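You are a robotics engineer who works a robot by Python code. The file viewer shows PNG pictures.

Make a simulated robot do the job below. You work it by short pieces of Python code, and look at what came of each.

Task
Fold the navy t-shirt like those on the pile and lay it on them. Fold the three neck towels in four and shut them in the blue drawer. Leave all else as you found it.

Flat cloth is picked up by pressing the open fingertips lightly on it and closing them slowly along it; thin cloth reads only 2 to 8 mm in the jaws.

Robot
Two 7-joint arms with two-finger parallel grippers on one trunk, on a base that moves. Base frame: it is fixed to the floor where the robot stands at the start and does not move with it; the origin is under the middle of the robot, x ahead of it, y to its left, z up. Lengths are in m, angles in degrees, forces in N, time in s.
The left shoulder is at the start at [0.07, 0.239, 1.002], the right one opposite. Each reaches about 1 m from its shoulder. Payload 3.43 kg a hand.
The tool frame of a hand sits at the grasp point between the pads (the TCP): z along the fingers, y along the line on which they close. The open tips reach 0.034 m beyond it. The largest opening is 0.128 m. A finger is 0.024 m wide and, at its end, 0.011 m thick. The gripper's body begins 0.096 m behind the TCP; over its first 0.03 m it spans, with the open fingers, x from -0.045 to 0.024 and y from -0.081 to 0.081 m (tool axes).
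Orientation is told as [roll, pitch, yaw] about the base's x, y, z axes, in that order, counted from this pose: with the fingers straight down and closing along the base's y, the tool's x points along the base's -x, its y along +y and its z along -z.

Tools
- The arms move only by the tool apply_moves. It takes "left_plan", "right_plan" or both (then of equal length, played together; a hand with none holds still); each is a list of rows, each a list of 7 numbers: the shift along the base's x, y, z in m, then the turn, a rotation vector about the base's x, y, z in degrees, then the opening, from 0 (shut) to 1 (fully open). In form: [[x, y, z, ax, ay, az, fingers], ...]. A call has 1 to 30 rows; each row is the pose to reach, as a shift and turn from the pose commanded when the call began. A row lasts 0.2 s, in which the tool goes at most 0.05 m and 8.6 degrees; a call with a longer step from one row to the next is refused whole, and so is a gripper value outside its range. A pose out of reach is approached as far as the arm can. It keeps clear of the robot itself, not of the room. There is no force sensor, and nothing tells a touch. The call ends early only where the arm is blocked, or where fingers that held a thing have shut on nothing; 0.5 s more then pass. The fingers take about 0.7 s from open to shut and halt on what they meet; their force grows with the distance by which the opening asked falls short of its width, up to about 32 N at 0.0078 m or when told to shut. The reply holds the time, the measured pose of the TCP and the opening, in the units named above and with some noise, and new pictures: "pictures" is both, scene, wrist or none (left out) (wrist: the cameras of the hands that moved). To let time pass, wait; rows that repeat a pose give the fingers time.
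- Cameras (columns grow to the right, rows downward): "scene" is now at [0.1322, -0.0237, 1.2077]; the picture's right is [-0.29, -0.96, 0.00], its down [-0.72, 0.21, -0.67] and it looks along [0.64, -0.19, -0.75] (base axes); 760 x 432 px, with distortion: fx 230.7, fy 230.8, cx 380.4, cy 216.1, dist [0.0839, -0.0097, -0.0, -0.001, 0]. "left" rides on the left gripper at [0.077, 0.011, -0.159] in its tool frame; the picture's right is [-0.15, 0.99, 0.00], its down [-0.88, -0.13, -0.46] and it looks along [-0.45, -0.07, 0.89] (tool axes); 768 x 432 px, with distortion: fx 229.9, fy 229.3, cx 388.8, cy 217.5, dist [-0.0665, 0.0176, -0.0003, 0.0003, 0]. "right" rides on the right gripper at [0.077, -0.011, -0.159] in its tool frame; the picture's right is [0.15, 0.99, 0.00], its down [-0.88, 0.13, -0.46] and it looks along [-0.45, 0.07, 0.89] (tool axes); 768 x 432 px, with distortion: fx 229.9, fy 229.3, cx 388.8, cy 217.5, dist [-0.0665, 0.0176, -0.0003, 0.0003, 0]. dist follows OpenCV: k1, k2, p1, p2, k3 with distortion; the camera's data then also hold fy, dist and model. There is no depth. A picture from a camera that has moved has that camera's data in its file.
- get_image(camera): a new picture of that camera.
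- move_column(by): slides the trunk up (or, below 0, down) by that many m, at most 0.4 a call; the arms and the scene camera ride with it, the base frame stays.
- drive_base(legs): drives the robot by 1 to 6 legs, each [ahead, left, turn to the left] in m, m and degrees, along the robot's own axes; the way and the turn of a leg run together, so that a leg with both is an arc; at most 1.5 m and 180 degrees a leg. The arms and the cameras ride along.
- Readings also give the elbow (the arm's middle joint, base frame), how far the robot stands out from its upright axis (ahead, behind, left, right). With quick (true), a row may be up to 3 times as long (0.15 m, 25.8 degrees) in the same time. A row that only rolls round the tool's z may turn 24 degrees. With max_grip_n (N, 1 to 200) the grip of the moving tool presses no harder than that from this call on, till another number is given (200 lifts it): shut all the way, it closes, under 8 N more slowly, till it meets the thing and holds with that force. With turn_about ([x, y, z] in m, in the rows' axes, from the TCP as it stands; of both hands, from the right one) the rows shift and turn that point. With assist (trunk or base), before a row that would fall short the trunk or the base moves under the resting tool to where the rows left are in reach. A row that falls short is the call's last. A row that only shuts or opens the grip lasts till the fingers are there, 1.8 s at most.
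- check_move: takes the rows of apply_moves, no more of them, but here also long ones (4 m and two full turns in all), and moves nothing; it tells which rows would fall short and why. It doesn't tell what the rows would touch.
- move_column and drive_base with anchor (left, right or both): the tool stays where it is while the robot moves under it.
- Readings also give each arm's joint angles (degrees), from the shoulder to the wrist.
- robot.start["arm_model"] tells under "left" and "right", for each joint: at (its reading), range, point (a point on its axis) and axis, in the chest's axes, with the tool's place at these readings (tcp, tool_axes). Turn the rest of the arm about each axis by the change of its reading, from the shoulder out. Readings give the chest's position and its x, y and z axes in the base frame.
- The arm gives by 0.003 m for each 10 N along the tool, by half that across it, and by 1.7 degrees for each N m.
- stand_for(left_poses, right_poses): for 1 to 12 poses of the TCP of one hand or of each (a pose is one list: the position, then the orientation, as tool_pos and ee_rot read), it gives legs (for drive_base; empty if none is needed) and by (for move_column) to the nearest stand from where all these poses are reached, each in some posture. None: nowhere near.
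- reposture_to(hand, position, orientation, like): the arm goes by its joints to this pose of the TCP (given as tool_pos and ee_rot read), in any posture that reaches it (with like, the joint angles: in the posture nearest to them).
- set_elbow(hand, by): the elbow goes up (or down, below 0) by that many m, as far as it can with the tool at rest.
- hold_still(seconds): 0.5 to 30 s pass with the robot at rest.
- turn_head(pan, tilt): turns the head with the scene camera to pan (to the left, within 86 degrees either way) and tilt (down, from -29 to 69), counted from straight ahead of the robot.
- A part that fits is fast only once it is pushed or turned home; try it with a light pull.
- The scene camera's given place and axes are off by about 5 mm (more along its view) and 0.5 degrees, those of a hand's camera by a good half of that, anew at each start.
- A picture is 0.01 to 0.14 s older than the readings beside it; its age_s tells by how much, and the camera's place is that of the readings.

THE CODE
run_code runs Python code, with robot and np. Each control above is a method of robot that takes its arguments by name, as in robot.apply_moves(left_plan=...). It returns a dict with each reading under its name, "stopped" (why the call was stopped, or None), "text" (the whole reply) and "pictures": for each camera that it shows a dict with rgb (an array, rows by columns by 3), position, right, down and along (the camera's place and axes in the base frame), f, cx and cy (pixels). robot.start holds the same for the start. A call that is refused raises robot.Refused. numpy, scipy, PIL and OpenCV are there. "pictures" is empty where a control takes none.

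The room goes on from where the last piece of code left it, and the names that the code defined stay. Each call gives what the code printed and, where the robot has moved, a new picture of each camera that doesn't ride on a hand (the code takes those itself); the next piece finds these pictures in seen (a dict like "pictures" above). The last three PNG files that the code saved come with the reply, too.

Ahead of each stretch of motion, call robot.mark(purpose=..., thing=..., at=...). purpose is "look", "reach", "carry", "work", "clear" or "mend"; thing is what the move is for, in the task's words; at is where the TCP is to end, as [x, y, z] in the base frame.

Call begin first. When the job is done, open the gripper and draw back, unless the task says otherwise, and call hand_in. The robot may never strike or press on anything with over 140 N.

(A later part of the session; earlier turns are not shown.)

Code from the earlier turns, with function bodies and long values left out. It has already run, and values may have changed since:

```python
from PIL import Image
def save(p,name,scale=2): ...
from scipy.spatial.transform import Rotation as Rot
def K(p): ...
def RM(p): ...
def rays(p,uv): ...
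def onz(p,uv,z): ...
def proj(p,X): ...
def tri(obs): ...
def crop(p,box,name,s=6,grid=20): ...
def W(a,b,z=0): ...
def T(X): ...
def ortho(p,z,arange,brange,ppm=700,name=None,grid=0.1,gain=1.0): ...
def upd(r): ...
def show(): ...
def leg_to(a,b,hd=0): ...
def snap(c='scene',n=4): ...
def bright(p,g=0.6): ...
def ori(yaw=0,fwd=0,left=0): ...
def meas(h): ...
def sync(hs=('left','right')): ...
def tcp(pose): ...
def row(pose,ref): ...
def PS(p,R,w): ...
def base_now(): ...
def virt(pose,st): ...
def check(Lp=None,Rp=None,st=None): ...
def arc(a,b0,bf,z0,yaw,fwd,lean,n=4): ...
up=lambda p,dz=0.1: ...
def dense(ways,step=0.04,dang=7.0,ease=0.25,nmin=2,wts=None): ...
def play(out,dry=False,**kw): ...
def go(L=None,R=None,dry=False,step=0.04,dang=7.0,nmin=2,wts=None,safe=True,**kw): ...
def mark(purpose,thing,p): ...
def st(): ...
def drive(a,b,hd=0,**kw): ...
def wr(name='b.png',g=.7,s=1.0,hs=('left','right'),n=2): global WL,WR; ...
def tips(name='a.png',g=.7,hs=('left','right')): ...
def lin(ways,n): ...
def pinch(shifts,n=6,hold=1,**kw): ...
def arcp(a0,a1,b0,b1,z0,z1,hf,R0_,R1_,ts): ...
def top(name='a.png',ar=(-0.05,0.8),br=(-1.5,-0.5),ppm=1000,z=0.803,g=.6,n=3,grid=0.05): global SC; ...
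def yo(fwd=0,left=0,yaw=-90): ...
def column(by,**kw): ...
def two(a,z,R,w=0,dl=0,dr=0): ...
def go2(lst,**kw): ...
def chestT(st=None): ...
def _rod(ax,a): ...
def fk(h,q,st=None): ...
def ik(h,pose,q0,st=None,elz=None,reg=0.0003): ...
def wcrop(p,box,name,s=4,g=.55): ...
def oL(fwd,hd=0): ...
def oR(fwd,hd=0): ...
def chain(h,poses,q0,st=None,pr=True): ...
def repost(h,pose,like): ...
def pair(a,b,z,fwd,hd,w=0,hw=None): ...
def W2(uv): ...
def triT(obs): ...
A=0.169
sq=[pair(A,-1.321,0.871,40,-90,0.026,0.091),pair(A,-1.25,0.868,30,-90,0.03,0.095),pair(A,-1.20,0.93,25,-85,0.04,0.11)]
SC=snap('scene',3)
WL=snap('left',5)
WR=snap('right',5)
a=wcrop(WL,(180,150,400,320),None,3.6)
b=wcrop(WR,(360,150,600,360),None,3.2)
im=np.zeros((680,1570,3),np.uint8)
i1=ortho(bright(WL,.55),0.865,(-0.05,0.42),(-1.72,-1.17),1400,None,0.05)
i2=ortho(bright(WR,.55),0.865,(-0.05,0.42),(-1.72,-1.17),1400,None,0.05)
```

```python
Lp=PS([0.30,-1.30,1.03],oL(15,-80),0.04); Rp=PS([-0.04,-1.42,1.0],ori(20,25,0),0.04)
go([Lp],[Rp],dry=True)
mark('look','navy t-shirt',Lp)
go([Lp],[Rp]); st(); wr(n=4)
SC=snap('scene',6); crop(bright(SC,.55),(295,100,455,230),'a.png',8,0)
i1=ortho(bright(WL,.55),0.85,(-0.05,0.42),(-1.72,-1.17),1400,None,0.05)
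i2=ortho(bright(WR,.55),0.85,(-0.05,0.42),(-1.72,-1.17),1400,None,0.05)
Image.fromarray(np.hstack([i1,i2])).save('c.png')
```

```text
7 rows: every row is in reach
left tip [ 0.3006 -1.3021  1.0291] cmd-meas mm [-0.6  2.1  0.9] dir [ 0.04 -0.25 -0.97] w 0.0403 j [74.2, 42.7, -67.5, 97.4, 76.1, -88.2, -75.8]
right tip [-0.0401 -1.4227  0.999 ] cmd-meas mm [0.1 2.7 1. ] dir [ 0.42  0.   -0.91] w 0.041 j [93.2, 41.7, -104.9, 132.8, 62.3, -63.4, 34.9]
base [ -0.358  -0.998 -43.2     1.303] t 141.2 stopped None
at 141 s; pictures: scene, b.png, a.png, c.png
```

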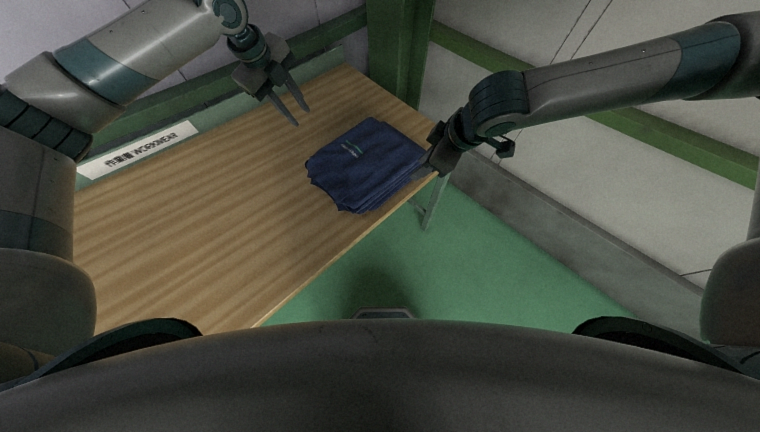

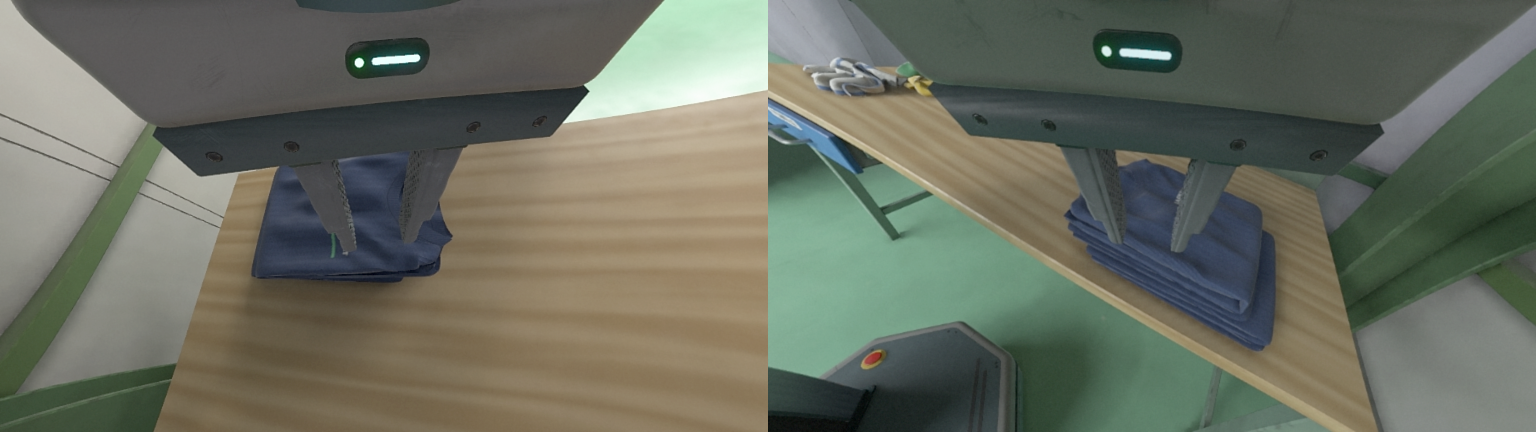

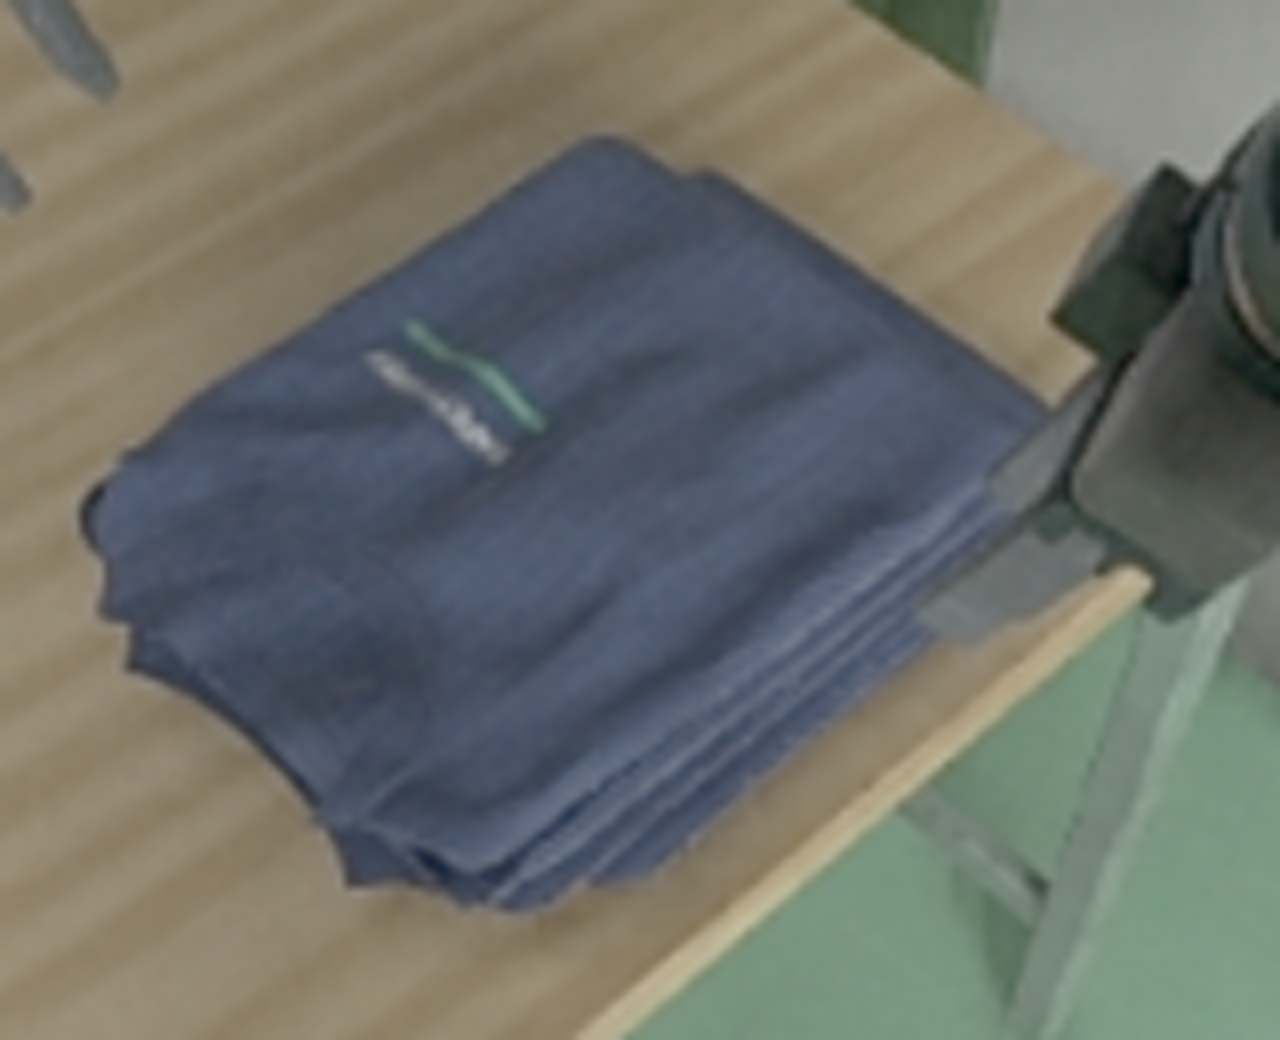

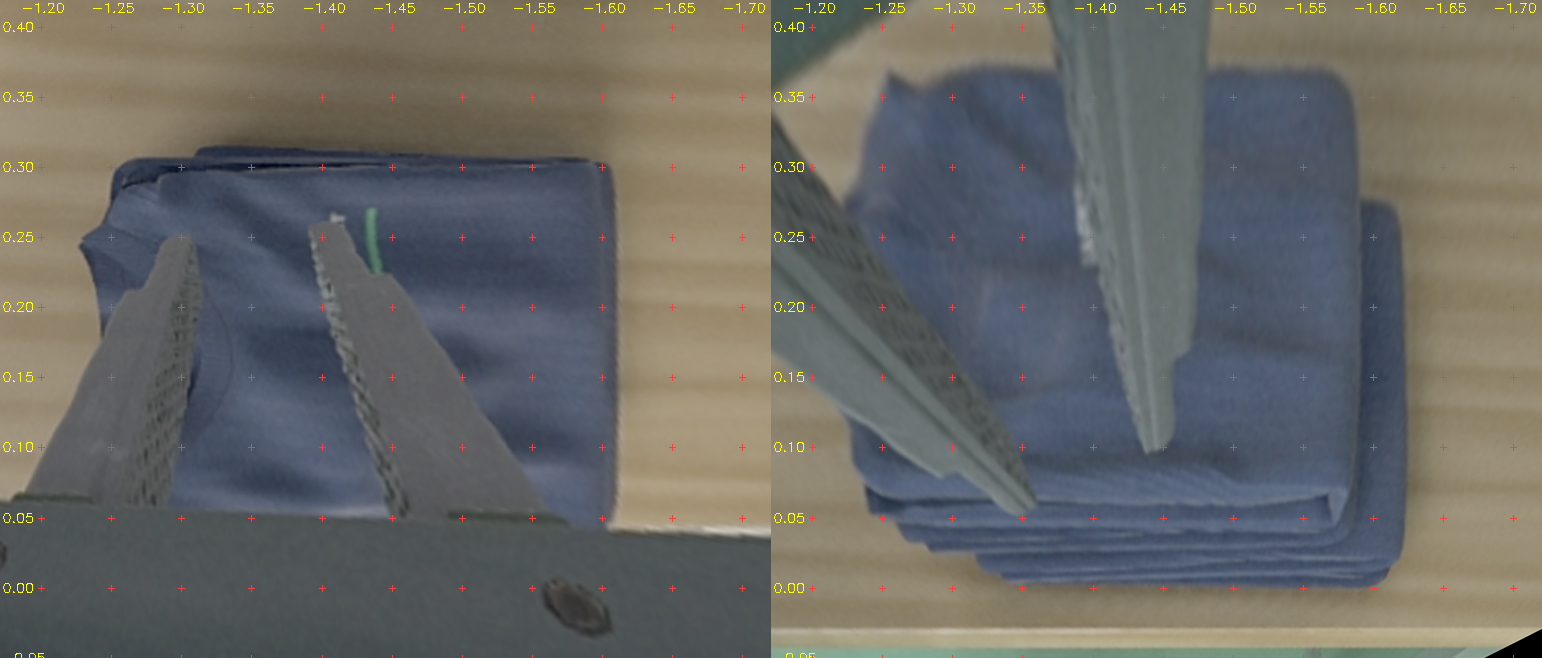

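```python
Rq=ori(-90,0,-20)
Lw=[PS([0.21,-1.20,0.93],ori(-120,0,-18),0.08),PS([0.168,-1.195,0.838],Rq,0.09)]
Lpush=PS([0.168,-1.262,0.838],Rq,0.09)
go(Lw+[Lpush],dry=True)
mark('mend','pile of t-shirts',Lpush)
go(Lw,dang=8); go([Lpush],step=0.014); st(); wr(n=3)
SC=snap('scene',4); crop(bright(SC,.55),(295,100,455,230),'a.png',8,0)
i1=ortho(bright(WL,.55),0.85,(-0.05,0.42),(-1.72,-1.17),1400,None,0.05)
i2=ortho(bright(WR,.55),0.85,(-0.05,0.42),(-1.72,-1.17),1400,None,0.05)
Image.fromarray(np.hstack([i1,i2])).save('c.png')
```

```text
16 rows: every row is in reach
left tip [ 0.1685 -1.2627  0.8368] cmd-meas mm [-0.5  0.7  1.2] dir [-0.   -0.34 -0.94] w 0.0882 j [45.4, 44.3, -64.8, 114.0, 53.6, -75.0, 15.2]
right tip [-0.0398 -1.4225  0.999 ] cmd-meas mm [-0.2  2.5  1. ] dir [ 0.42  0.   -0.91] w 0.041 j [93.1, 41.7, -104.9, 132.7, 62.3, -63.3, 34.9]
base [ -0.358  -0.998 -43.2     1.304] t 145.6 stopped None
at 146 s; pictures: scene, b.png, a.png, c.png
```

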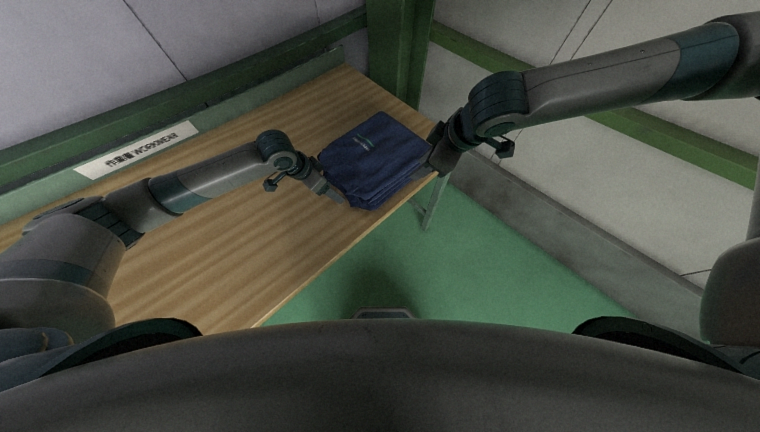

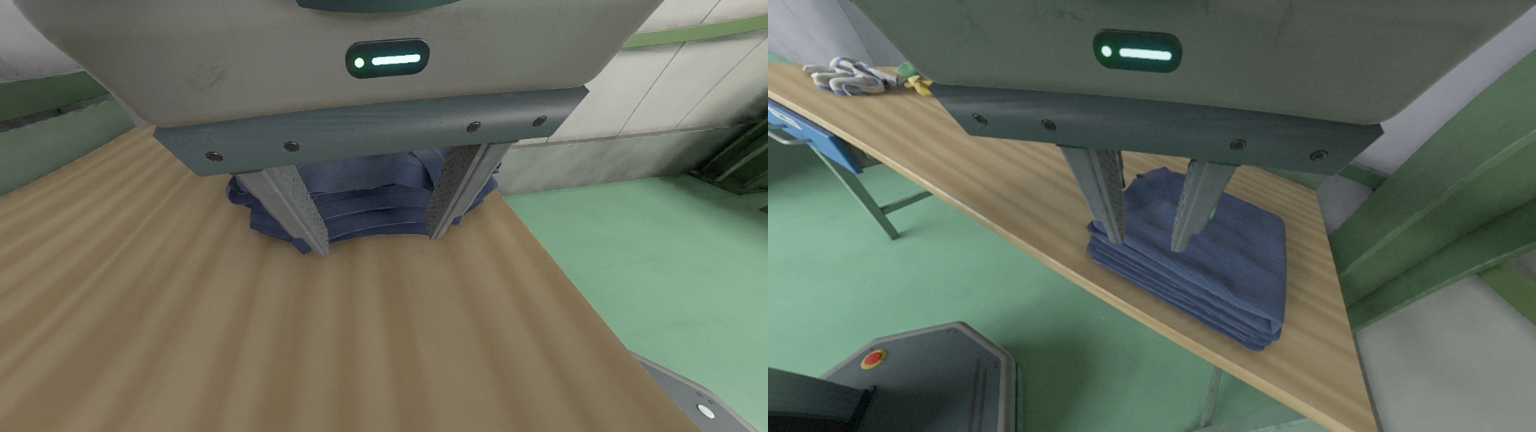

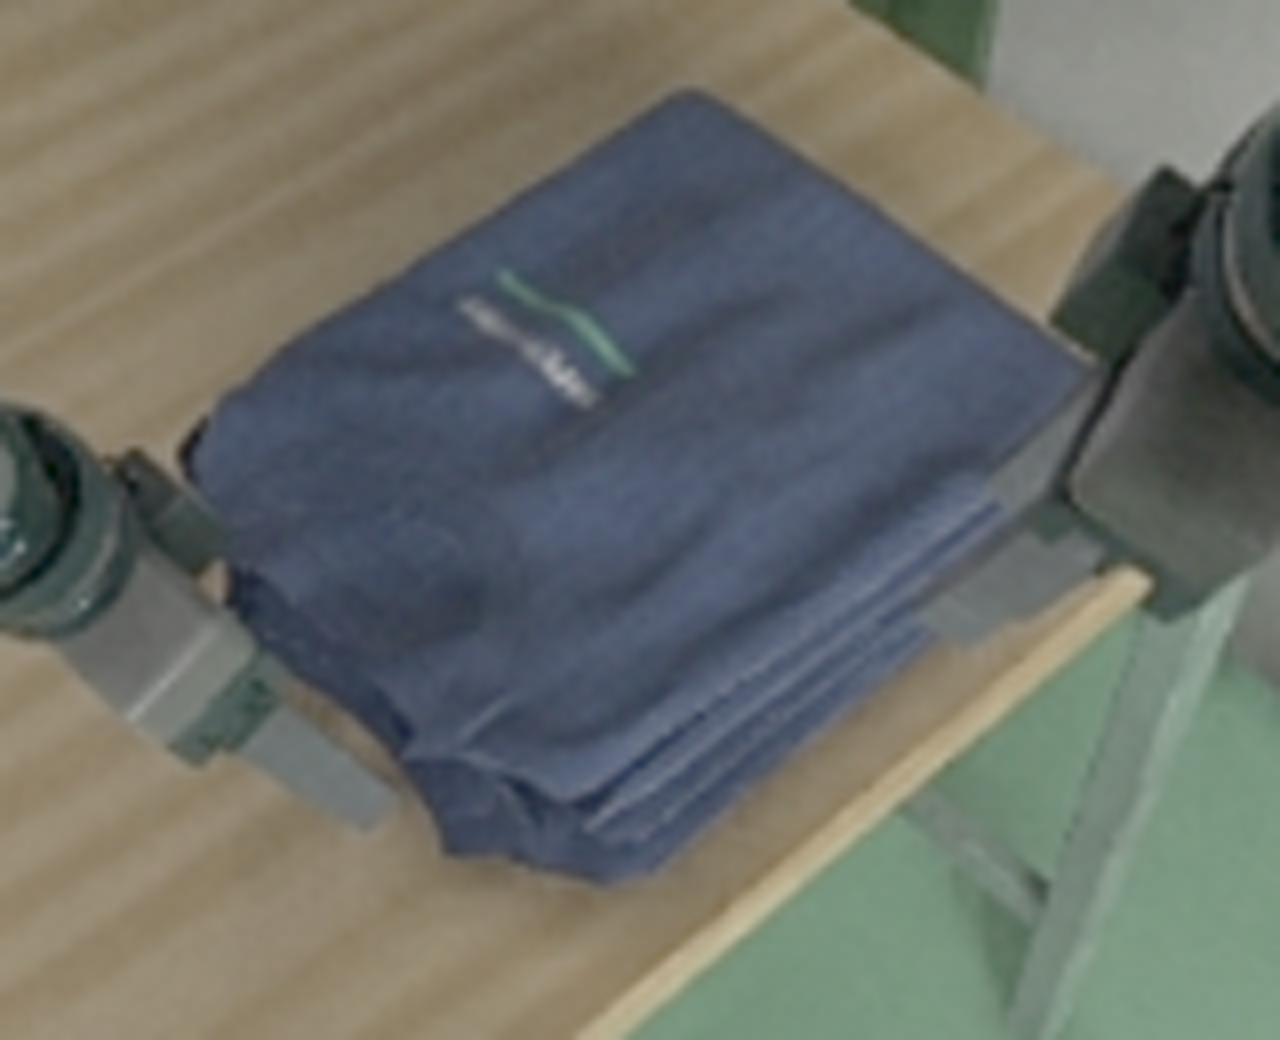

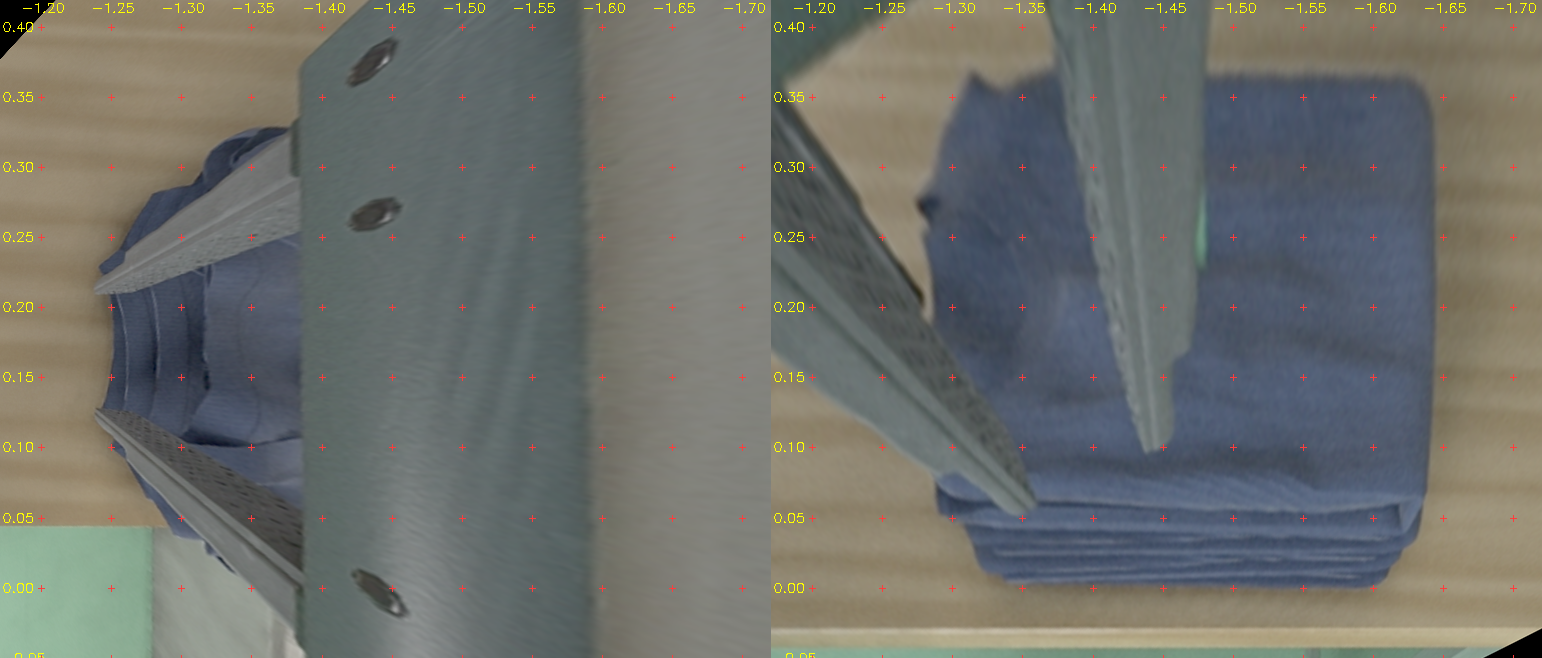

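```python
def rob(fw,lf,z,yaw=0,fwd=0,left=0,w=0.04,stn=None):
    a,b,hd,cz=stn or base_now(); Q=Rot.from_euler('z',hd,degrees=True)
    return PS(np.array([a,b,0])+Q.apply([fw,lf,z]),Q*ori(yaw,fwd,left),w)
Lw=[PS([0.168,-1.215,0.845],Rq,0.09),PS([0.18,-1.12,0.96],ori(-70,0,-8),0.07),rob(0.42,0.36,1.08,0,0,0,0.05)]
Rw=[PS([-0.05,-1.44,1.005],ori(15,22,0),0.04),PS([-0.15,-1.49,1.04],ori(-10,12,0),0.045),rob(0.42,-0.36,1.08,0,0,0,0.05)]
go(Lw,Rw,dry=True)
mark('clear','pile of t-shirts',Lw[-1])
go(Lw,Rw); st()
SC=snap('scene',4); ortho(bright(SC,.55),0.87,(-0.05,0.42),(-1.72,-1.17),1400,'c.png',0.05)
mark('reach','neck towels',rob(0.42,0.36,1.08,stn=(-0.30,-0.55,0,1.3)))
drive(-0.30,-0.55,0); st()
SC=snap('scene',6); save(bright(SC,.7),'a.png'); wr(n=4)
```

```text
11 rows: every row is in reach
left tip [ 0.1951 -1.0243  1.0797] cmd-meas mm [-0.5  1.5  0.3] dir [-0.  0. -1.] w 0.0513 j [66.2, 68.8, -52.2, 133.7, 94.5, -106.9, 63.0]
right tip [-0.2976 -1.5498  1.0791] cmd-meas mm [-0.7  2.1  0.9] dir [-0.  0. -1.] w 0.0508 j [109.3, 72.3, -103.9, 133.4, 97.3, -89.3, 60.3]
base [ -0.358  -0.998 -43.2     1.304] t 149.4 stopped None
left tip [ 0.1161 -0.1914  1.0797] cmd-meas mm [0. 0. 0.] dir [-0.  0. -1.] w 0.0513 j [66.1, 68.8, -52.3, 133.7, 94.5, -106.8, 62.9]
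right tip [ 0.1223 -0.9116  1.0774] cmd-meas mm [0. 0. 0.] dir [-0.  0. -1.] w 0.0508 j [109.2, 72.2, -104.0, 133.3, 97.2, -89.3, 60.3]
base [-0.305 -0.551  0.7    1.304] t 152.3 stopped None
at 152 s; pictures: scene, c.png, a.png, b.png
```

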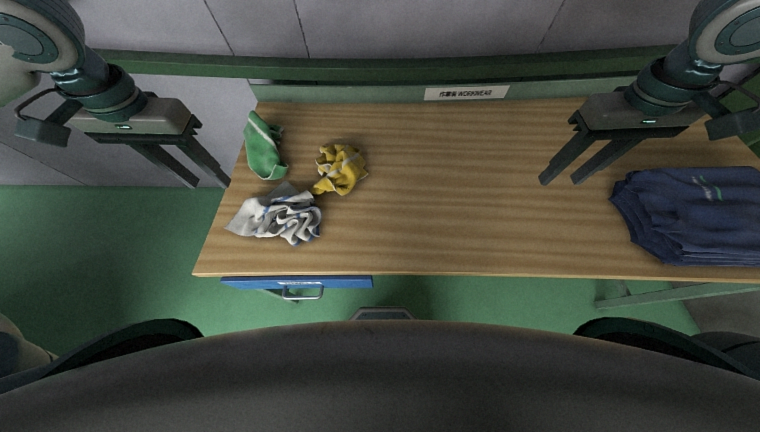

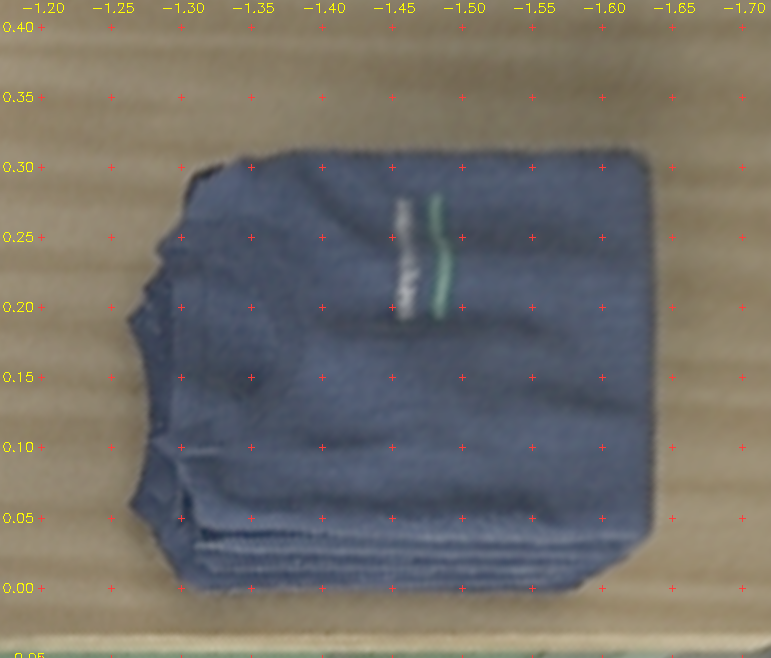

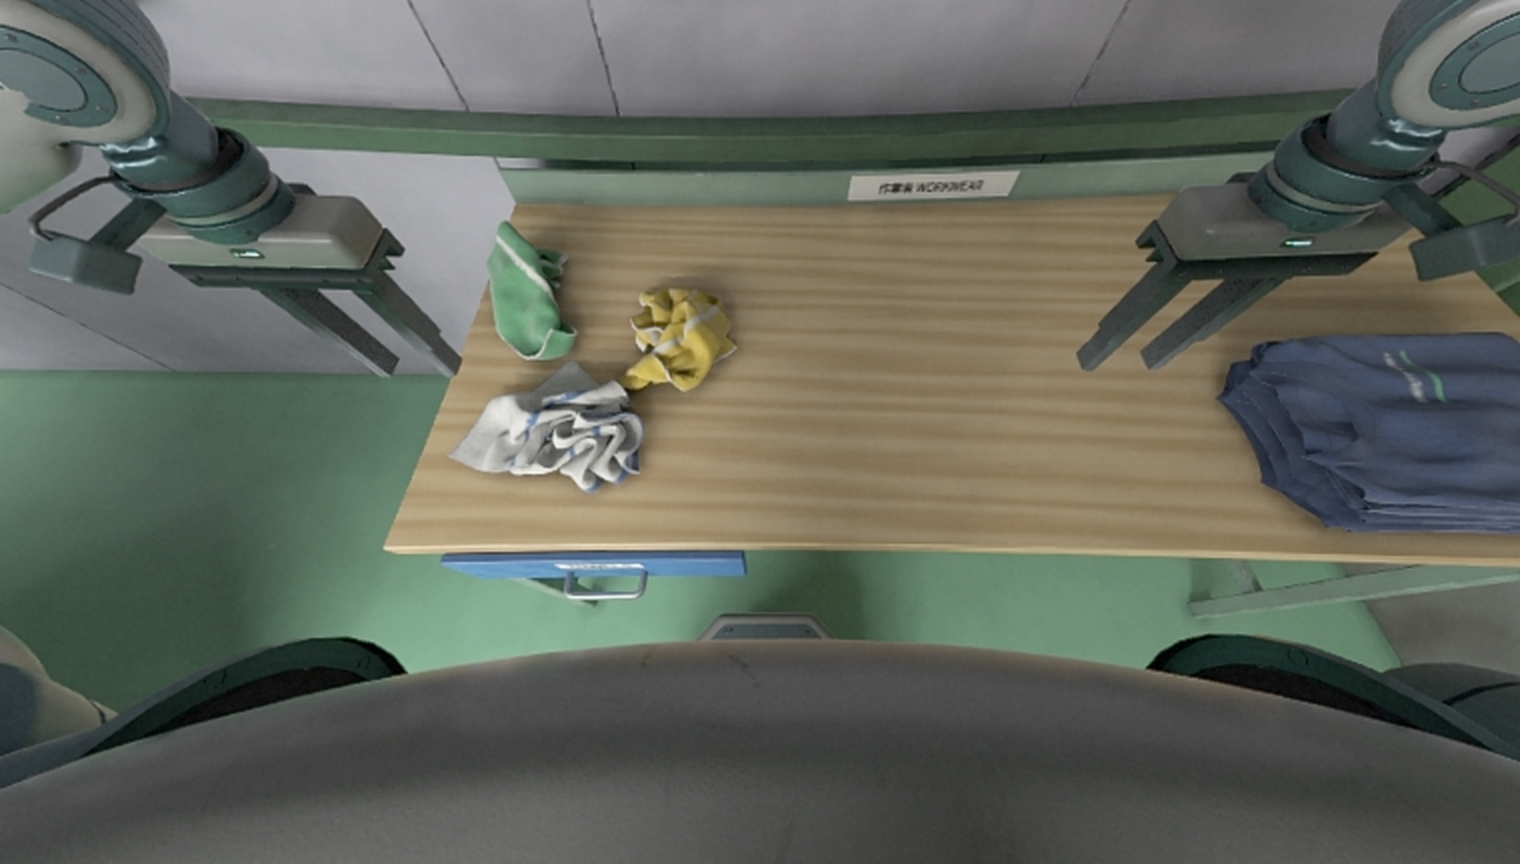

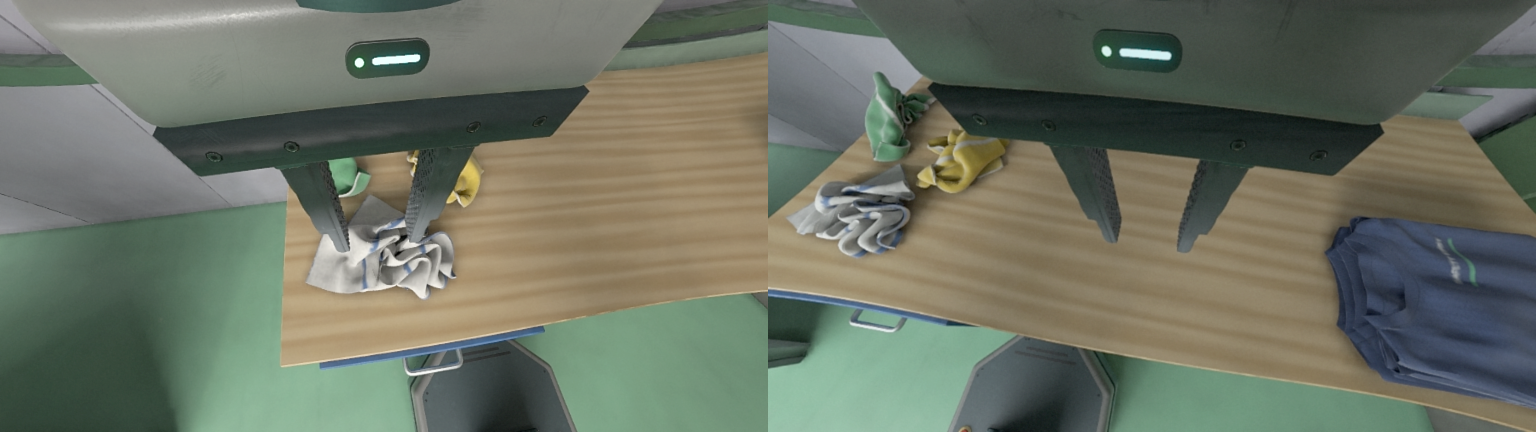

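```python
WL=snap('left',8);WR=snap('right',8);SC=snap('scene',8)
wcrop(WL,(290,140,500,310),'a.png',6,.9)
wcrop(WR,(10,60,250,270),'b.png',5,.8)
crop(bright(SC,.8),(215,100,380,255),'c.png',7,10)
```

```text
at 152 s; pictures: a.png, b.png, c.png
```

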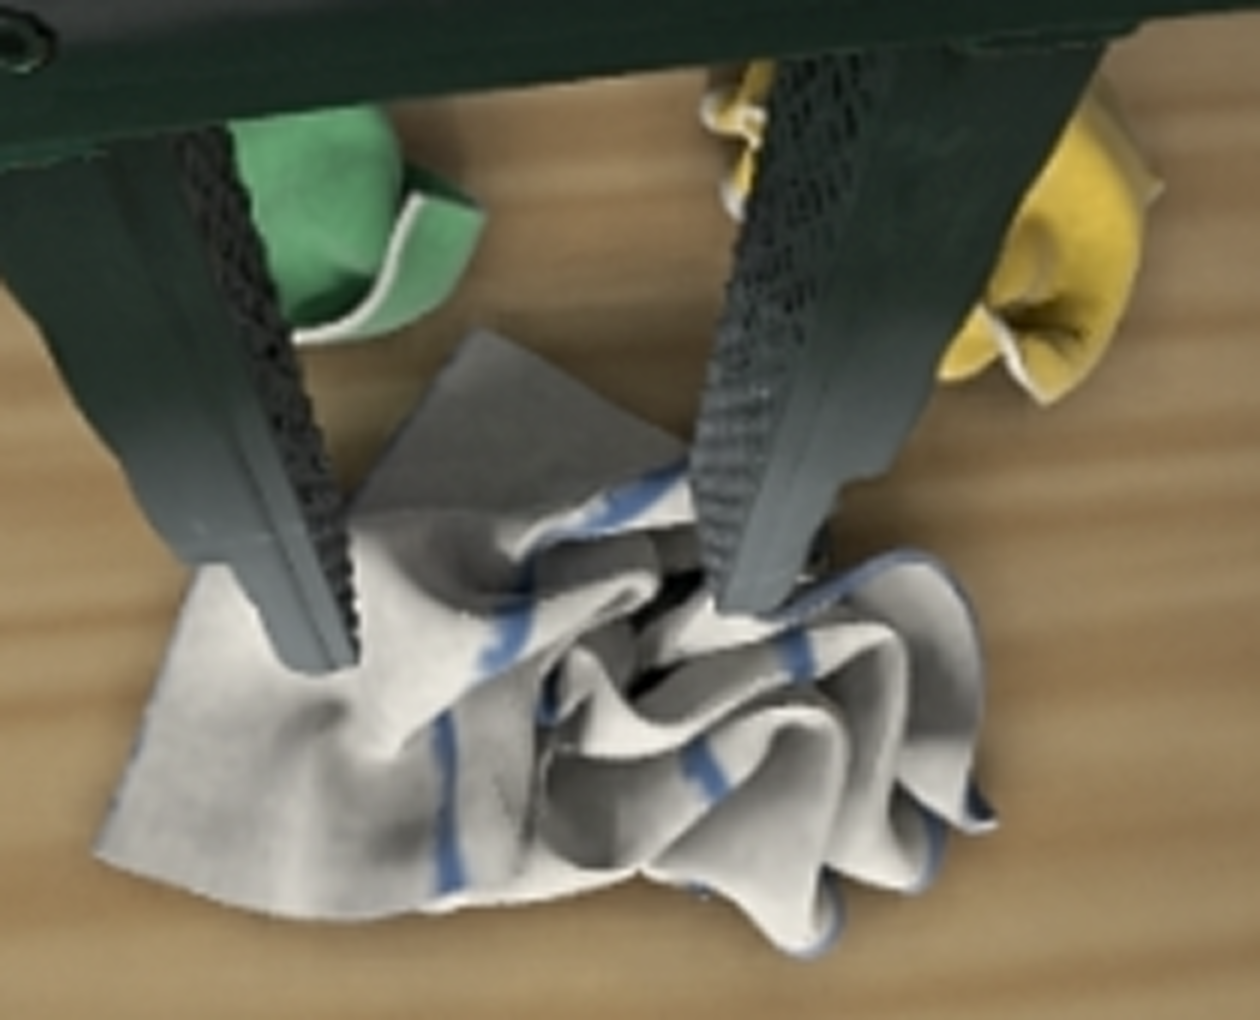

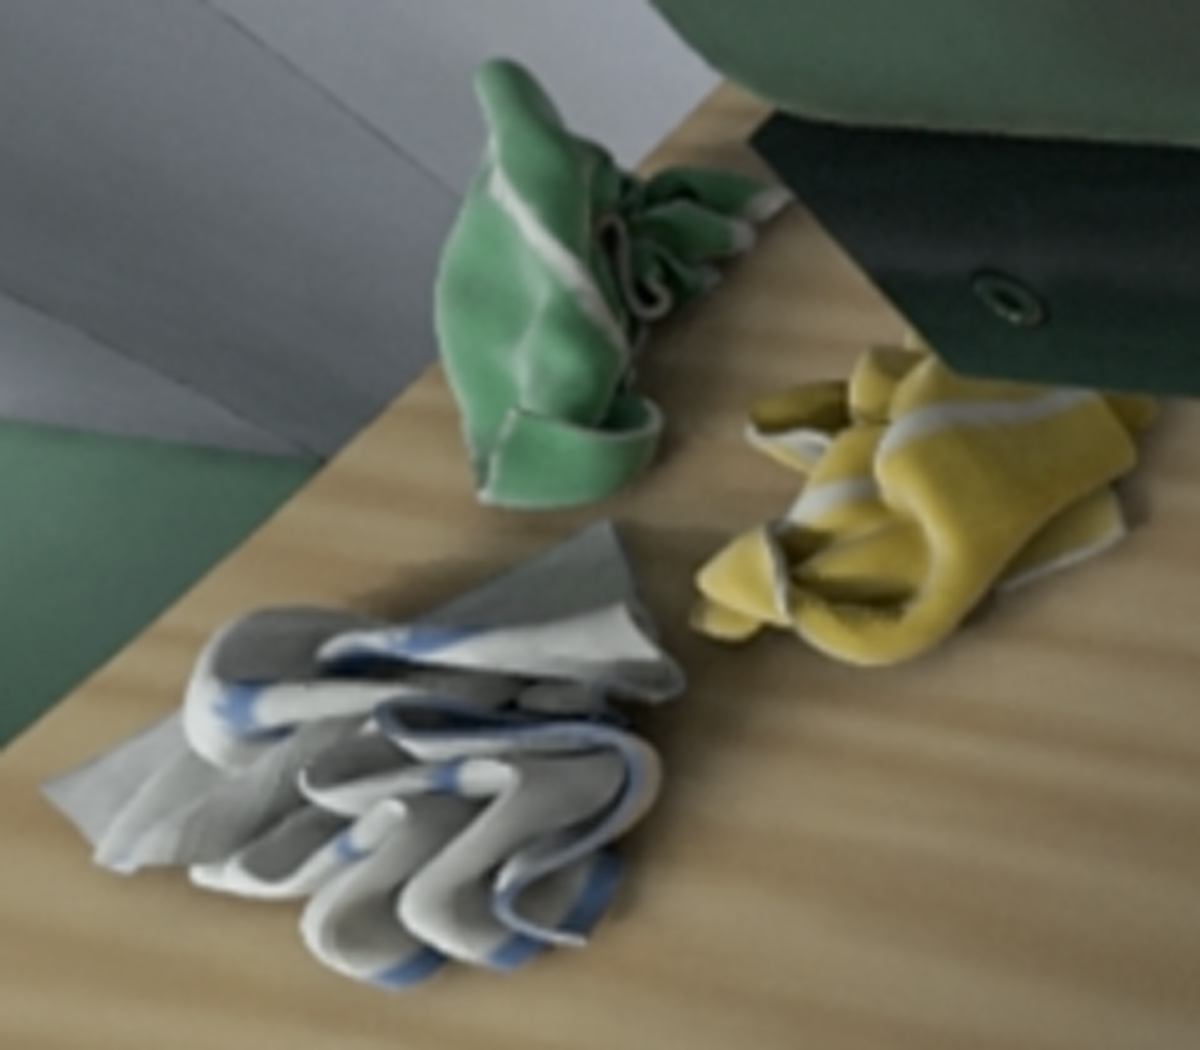

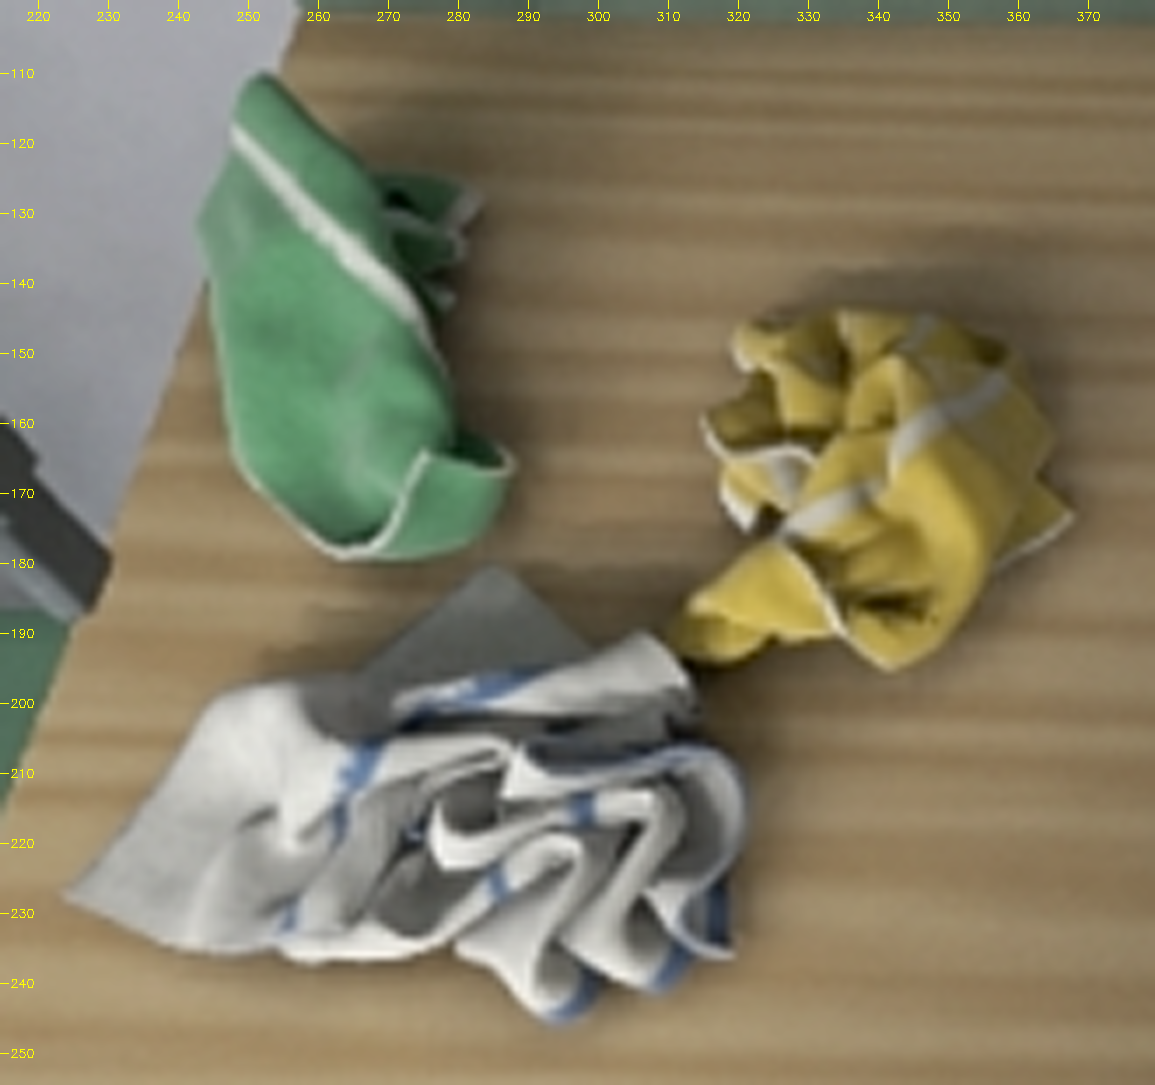

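```python
def cl(x,y,box=(290,140),s=6): return W2((box[0]+(x+.5)/s-.5,box[1]+(y+.5)/s-.5))
def cr(x,y,box=(10,60),s=5): return W2((box[0]+(x+.5)/s-.5,box[1]+(y+.5)/s-.5))
def cs(x,y,box=(215,100),s=7): return (box[0]+(x+.5)/s-.5,box[1]+(y+.5)/s-.5)
def triT(obs):
    X,e=tri(obs); return T(X).round(4),np.array(e).ravel().tolist()
print('A',triT([(WL,cl(92,855)),(WR,cr(40,788)),(SC,cs(62,897))]))
print('B',triT([(WL,cl(482,328)),(WR,cr(610,520)),(SC,cs(492,566))]))
print('C',triT([(WL,cl(998,825)),(WR,cr(586,942)),(SC,cs(735,956))]))
print('green corner',triT([(WL,cl(415,197)),(WR,cr(515,412)),(SC,cs(424,453))]))
print('green top',triT([(WR,cr(495,58)),(SC,cs(263,72))]))
print('yellow corner',triT([(WL,cl(1163,187)),(WR,cr(1124,535)),(SC,cs(1075,515))]))
print('stripe end',triT([(WL,cl(450,895)),(WR,cr(122,868)),(SC,cs(285,930))]))
print('edge hump',onz(WL,[cl(200,570)],0.86), T(onz(SC,[cs(215,700),cs(280,682),cs(365,672)],0.86)))
ortho(bright(WL,.9),0.85,(0,0.45),(-0.45,0.05),2000,'a.png',0.05);ortho(bright(SC,.9),0.85,(0,0.45),(-0.45,0.05),2000,'b.png',0.05);
```

```text
A (array([ 0.1393, -0.0484,  0.8069]), [-1.2, -0.7, -1.9, -0.0, -1.5, -0.5])
B (array([ 0.3269, -0.2016,  0.8059]), [-0.9, -0.1, -0.9, -0.3, -1.0, -0.4])
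C (array([ 0.1084, -0.351 ,  0.8062]), [-1.6, -0.1, -1.9, -0.1, -1.6, -0.2])
green corner (array([ 0.3551, -0.1821,  0.8575]), [-1.2, -0.3, -1.1, 0.3, -1.3, -0.0])
green top (array([ 0.5426, -0.0972,  0.9209]), [-0.0, 0.0, -0.0, -0.0])
yellow corner (array([ 0.3582, -0.4991,  0.8073]), [-1.4, 0.2, -1.3, 0.5, -1.4, 0.5])
stripe end (array([ 0.1068, -0.1666,  0.8357]), [-1.5, -0.4, -2.3, 1.0, -1.6, 0.4])
edge hump [[0.7684 0.1299 0.86  ]] [[ 0.2097 -0.1266  0.86  ]
 [ 0.2196 -0.1521  0.86  ]
 [ 0.2253 -0.1879  0.86  ]]
at 152 s; pictures: a.png, b.png
```

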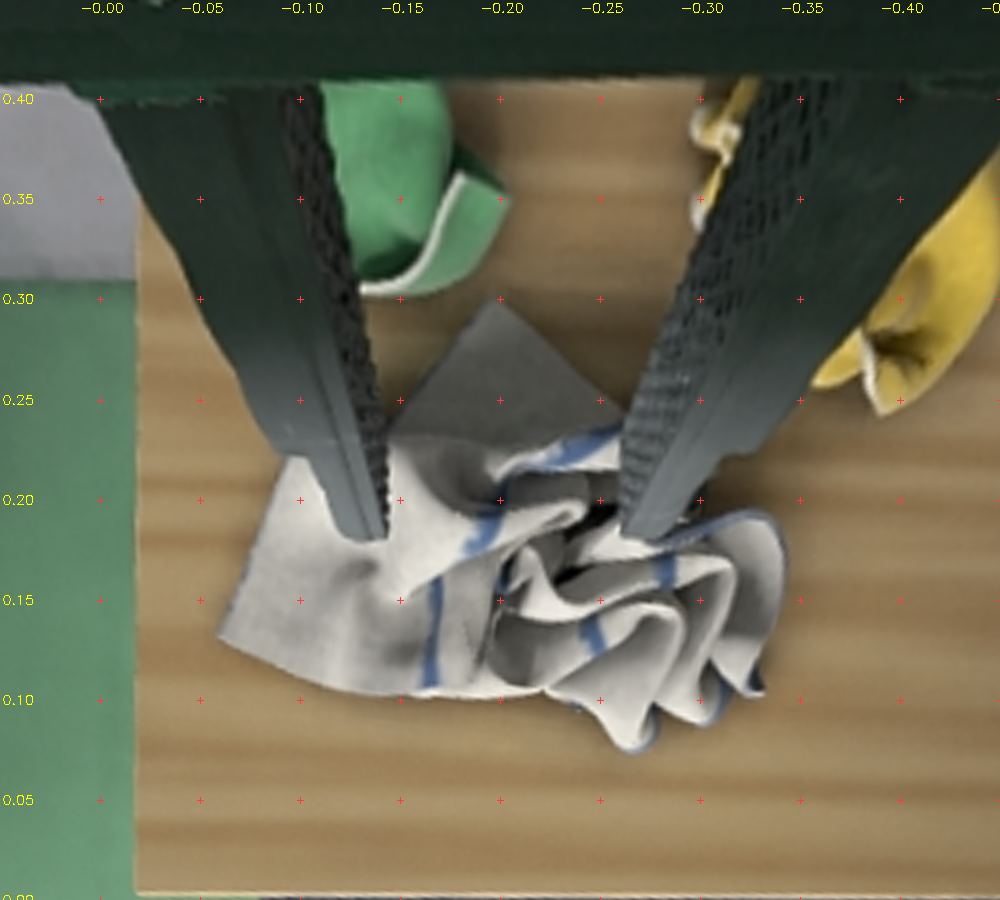

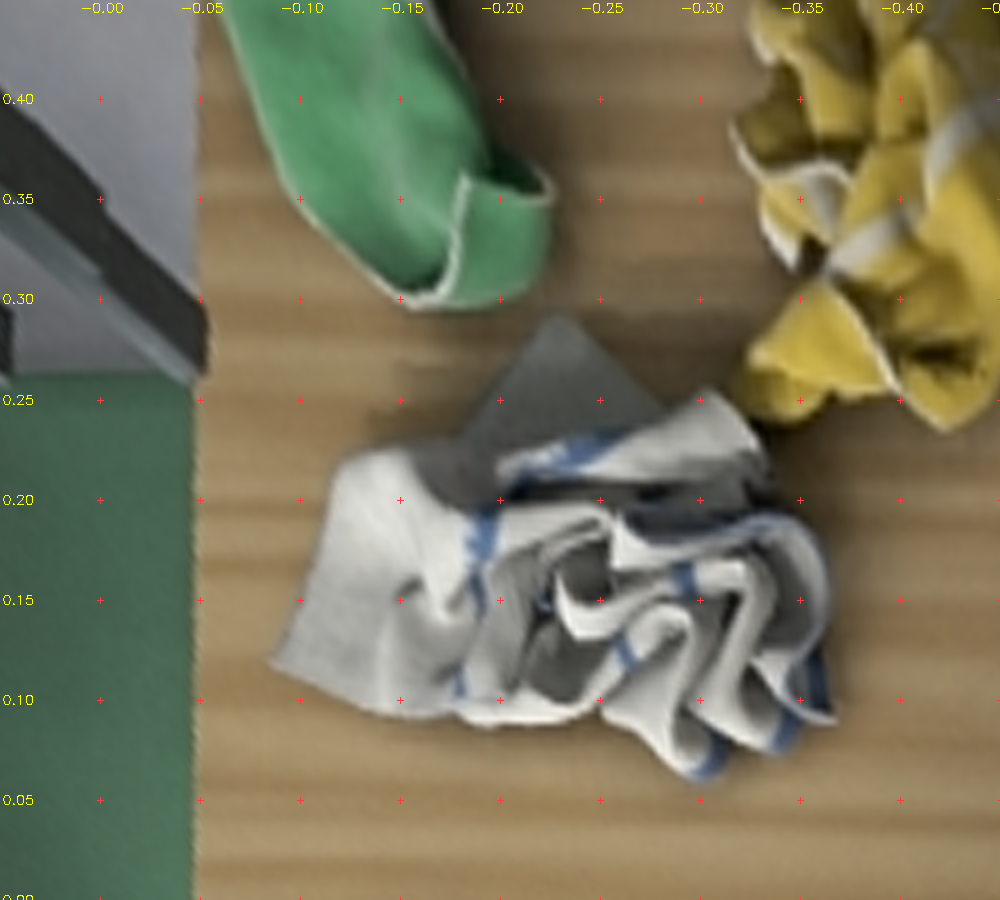

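```python
stn=(-0.28,-0.42,22,1.304)
LA=PS([0.143,-0.081,0.802],ori(-22),0.04); RB=PS([0.296,-0.2134,0.802],ori(140),0.04)
Lw=[rob(0.46,0.30,1.02,-25,stn=stn),up(LA,0.075)]; Rw=[rob(0.52,-0.18,1.05,60,stn=stn),up(RB,0.075)]
print(check(Lw+[LA],Rw+[RB],stn)['text'])
mark('reach','white neck towel',up(LA,0.075))
drive(*stn[:3]); 
go(Lw,Rw,dang=8); st(); wr(n=3)
def worth(ar,br,z=0.804,ppm=2400,name='a.png',g=.8,hs=('left','right'),grid=0.05):
    ims=[]
    for i,h in enumerate(hs):
        a_=ar[i] if isinstance(ar[0],tuple) else ar; b_=br[i] if isinstance(br[0],tuple) else br
        ims.append(ortho(bright({'left':WL,'right':WR,'scene':SC}[h],g),z,a_,b_,ppm,None,grid))
    H=max(i.shape[0] for i in ims)
    Image.fromarray(np.hstack([np.pad(i,((0,H-i.shape[0]),(0,4),(0,0))) for i in ims])).save(name)
worth(((0.02,0.28),(0.17,0.43)),((-0.24,0.04),(-0.36,-0.08)))
```

```text
every row is in reach
left tip [ 0.1432 -0.08    0.8764] cmd-meas mm [-0.2 -1.   0.6] dir [ 0. -0. -1.] w 0.0393 j [59.4, 36.9, -75.1, 114.9, 66.0, -95.8, 29.9]
right tip [ 0.2957 -0.2128  0.8771] cmd-meas mm [ 0.3 -0.6 -0.1] dir [ 0. -0. -1.] w 0.041 j [84.6, 15.5, -106.1, 89.0, 84.6, -72.5, -42.9]
base [-0.28  -0.417 21.9    1.303] t 159.1 stopped None
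at 159 s; pictures: scene, b.png, a.png
```

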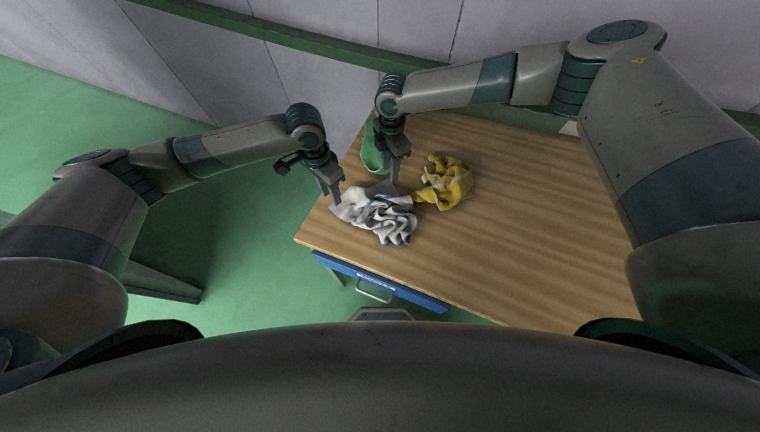

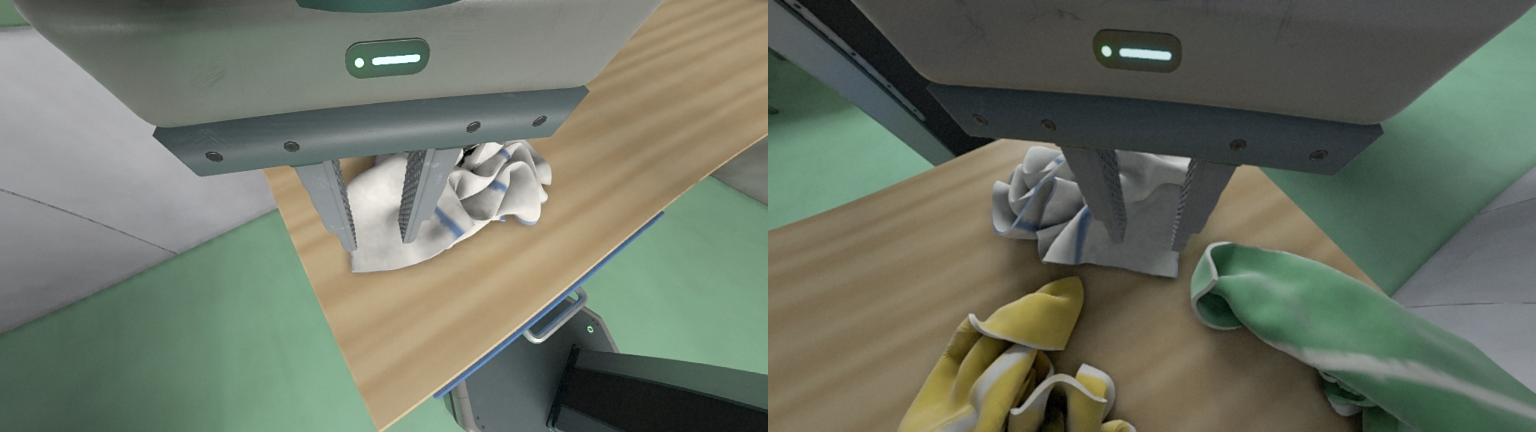

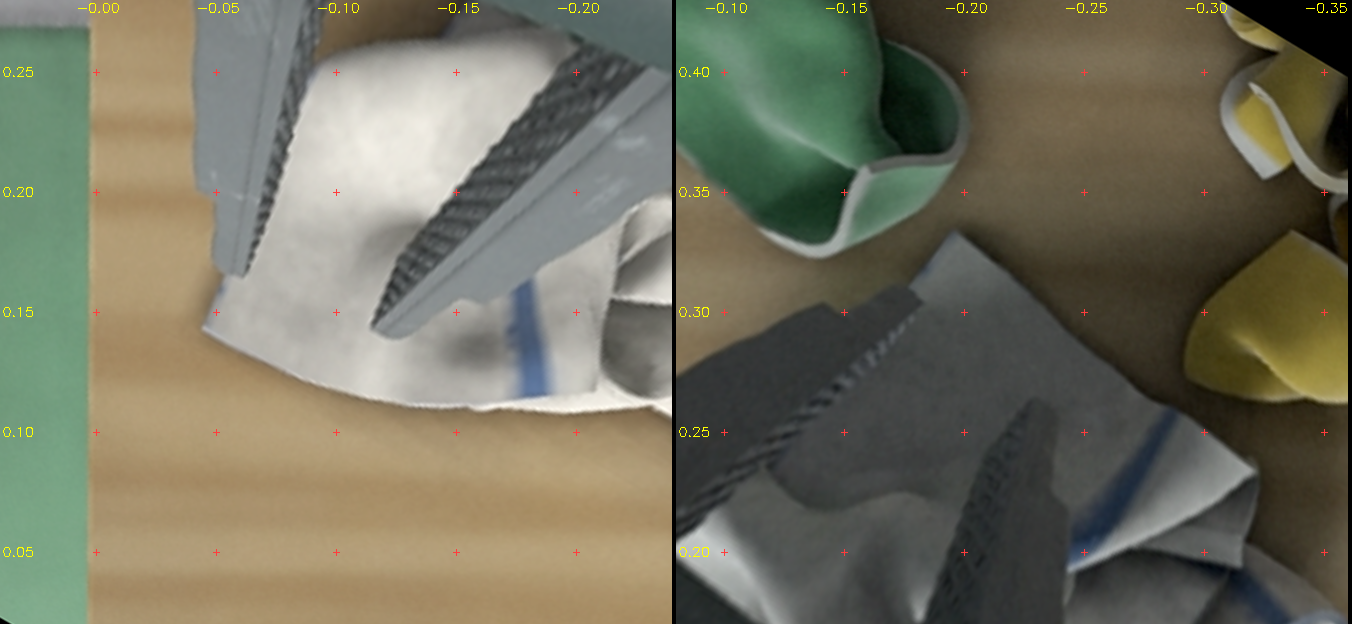

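```python
LA=PS([0.1464,-0.077,0.8025],ori(-23),0.04); RB=PS([0.3035,-0.2086,0.8025],ori(141.5),0.04)
mark('reach','white neck towel',LA)
go([up(LA,0.02),LA],[up(RB,0.02),RB],step=0.025,wts=[1,2.5]); st()
mark('work','white neck towel',LA)
pinch({'left':np.array([-0.39,-0.92,0])*0.006,'right':np.array([-0.62,-0.78,0])*0.006},n=6); st(); wr(); tips()
```

```text
left tip [ 0.1471 -0.0757  0.8045] cmd-meas mm [-0.7 -1.3 -2. ] dir [ 0. -0. -1.] w 0.0393 j [54.2, 35.9, -78.0, 108.2, 59.7, -89.1, 24.8]
right tip [ 0.303  -0.208   0.8039] cmd-meas mm [ 0.5 -0.6 -1.4] dir [-0.   -0.01 -1.  ] w 0.041 j [78.5, 12.7, -108.8, 80.7, 81.6, -67.6, -47.9]
base [-0.28  -0.417 21.9    1.305] t 160.4 stopped None
left tip [ 0.1459 -0.0803  0.8045] cmd-meas mm [-1.8 -2.2 -2. ] dir [ 0.    0.01 -1.  ] w 0.0065 j [54.2, 35.4, -78.3, 108.8, 59.0, -89.8, 25.8]
right tip [ 0.2993 -0.2115  0.8037] cmd-meas mm [ 0.4 -1.8 -1.2] dir [-0. -0. -1.] w 0.0061 j [78.5, 13.3, -108.8, 82.1, 81.0, -67.5, -47.1]
base [-0.28  -0.417 21.9    1.305] t 162.1 stopped None
at 162 s; pictures: scene, b.png, a.png
```

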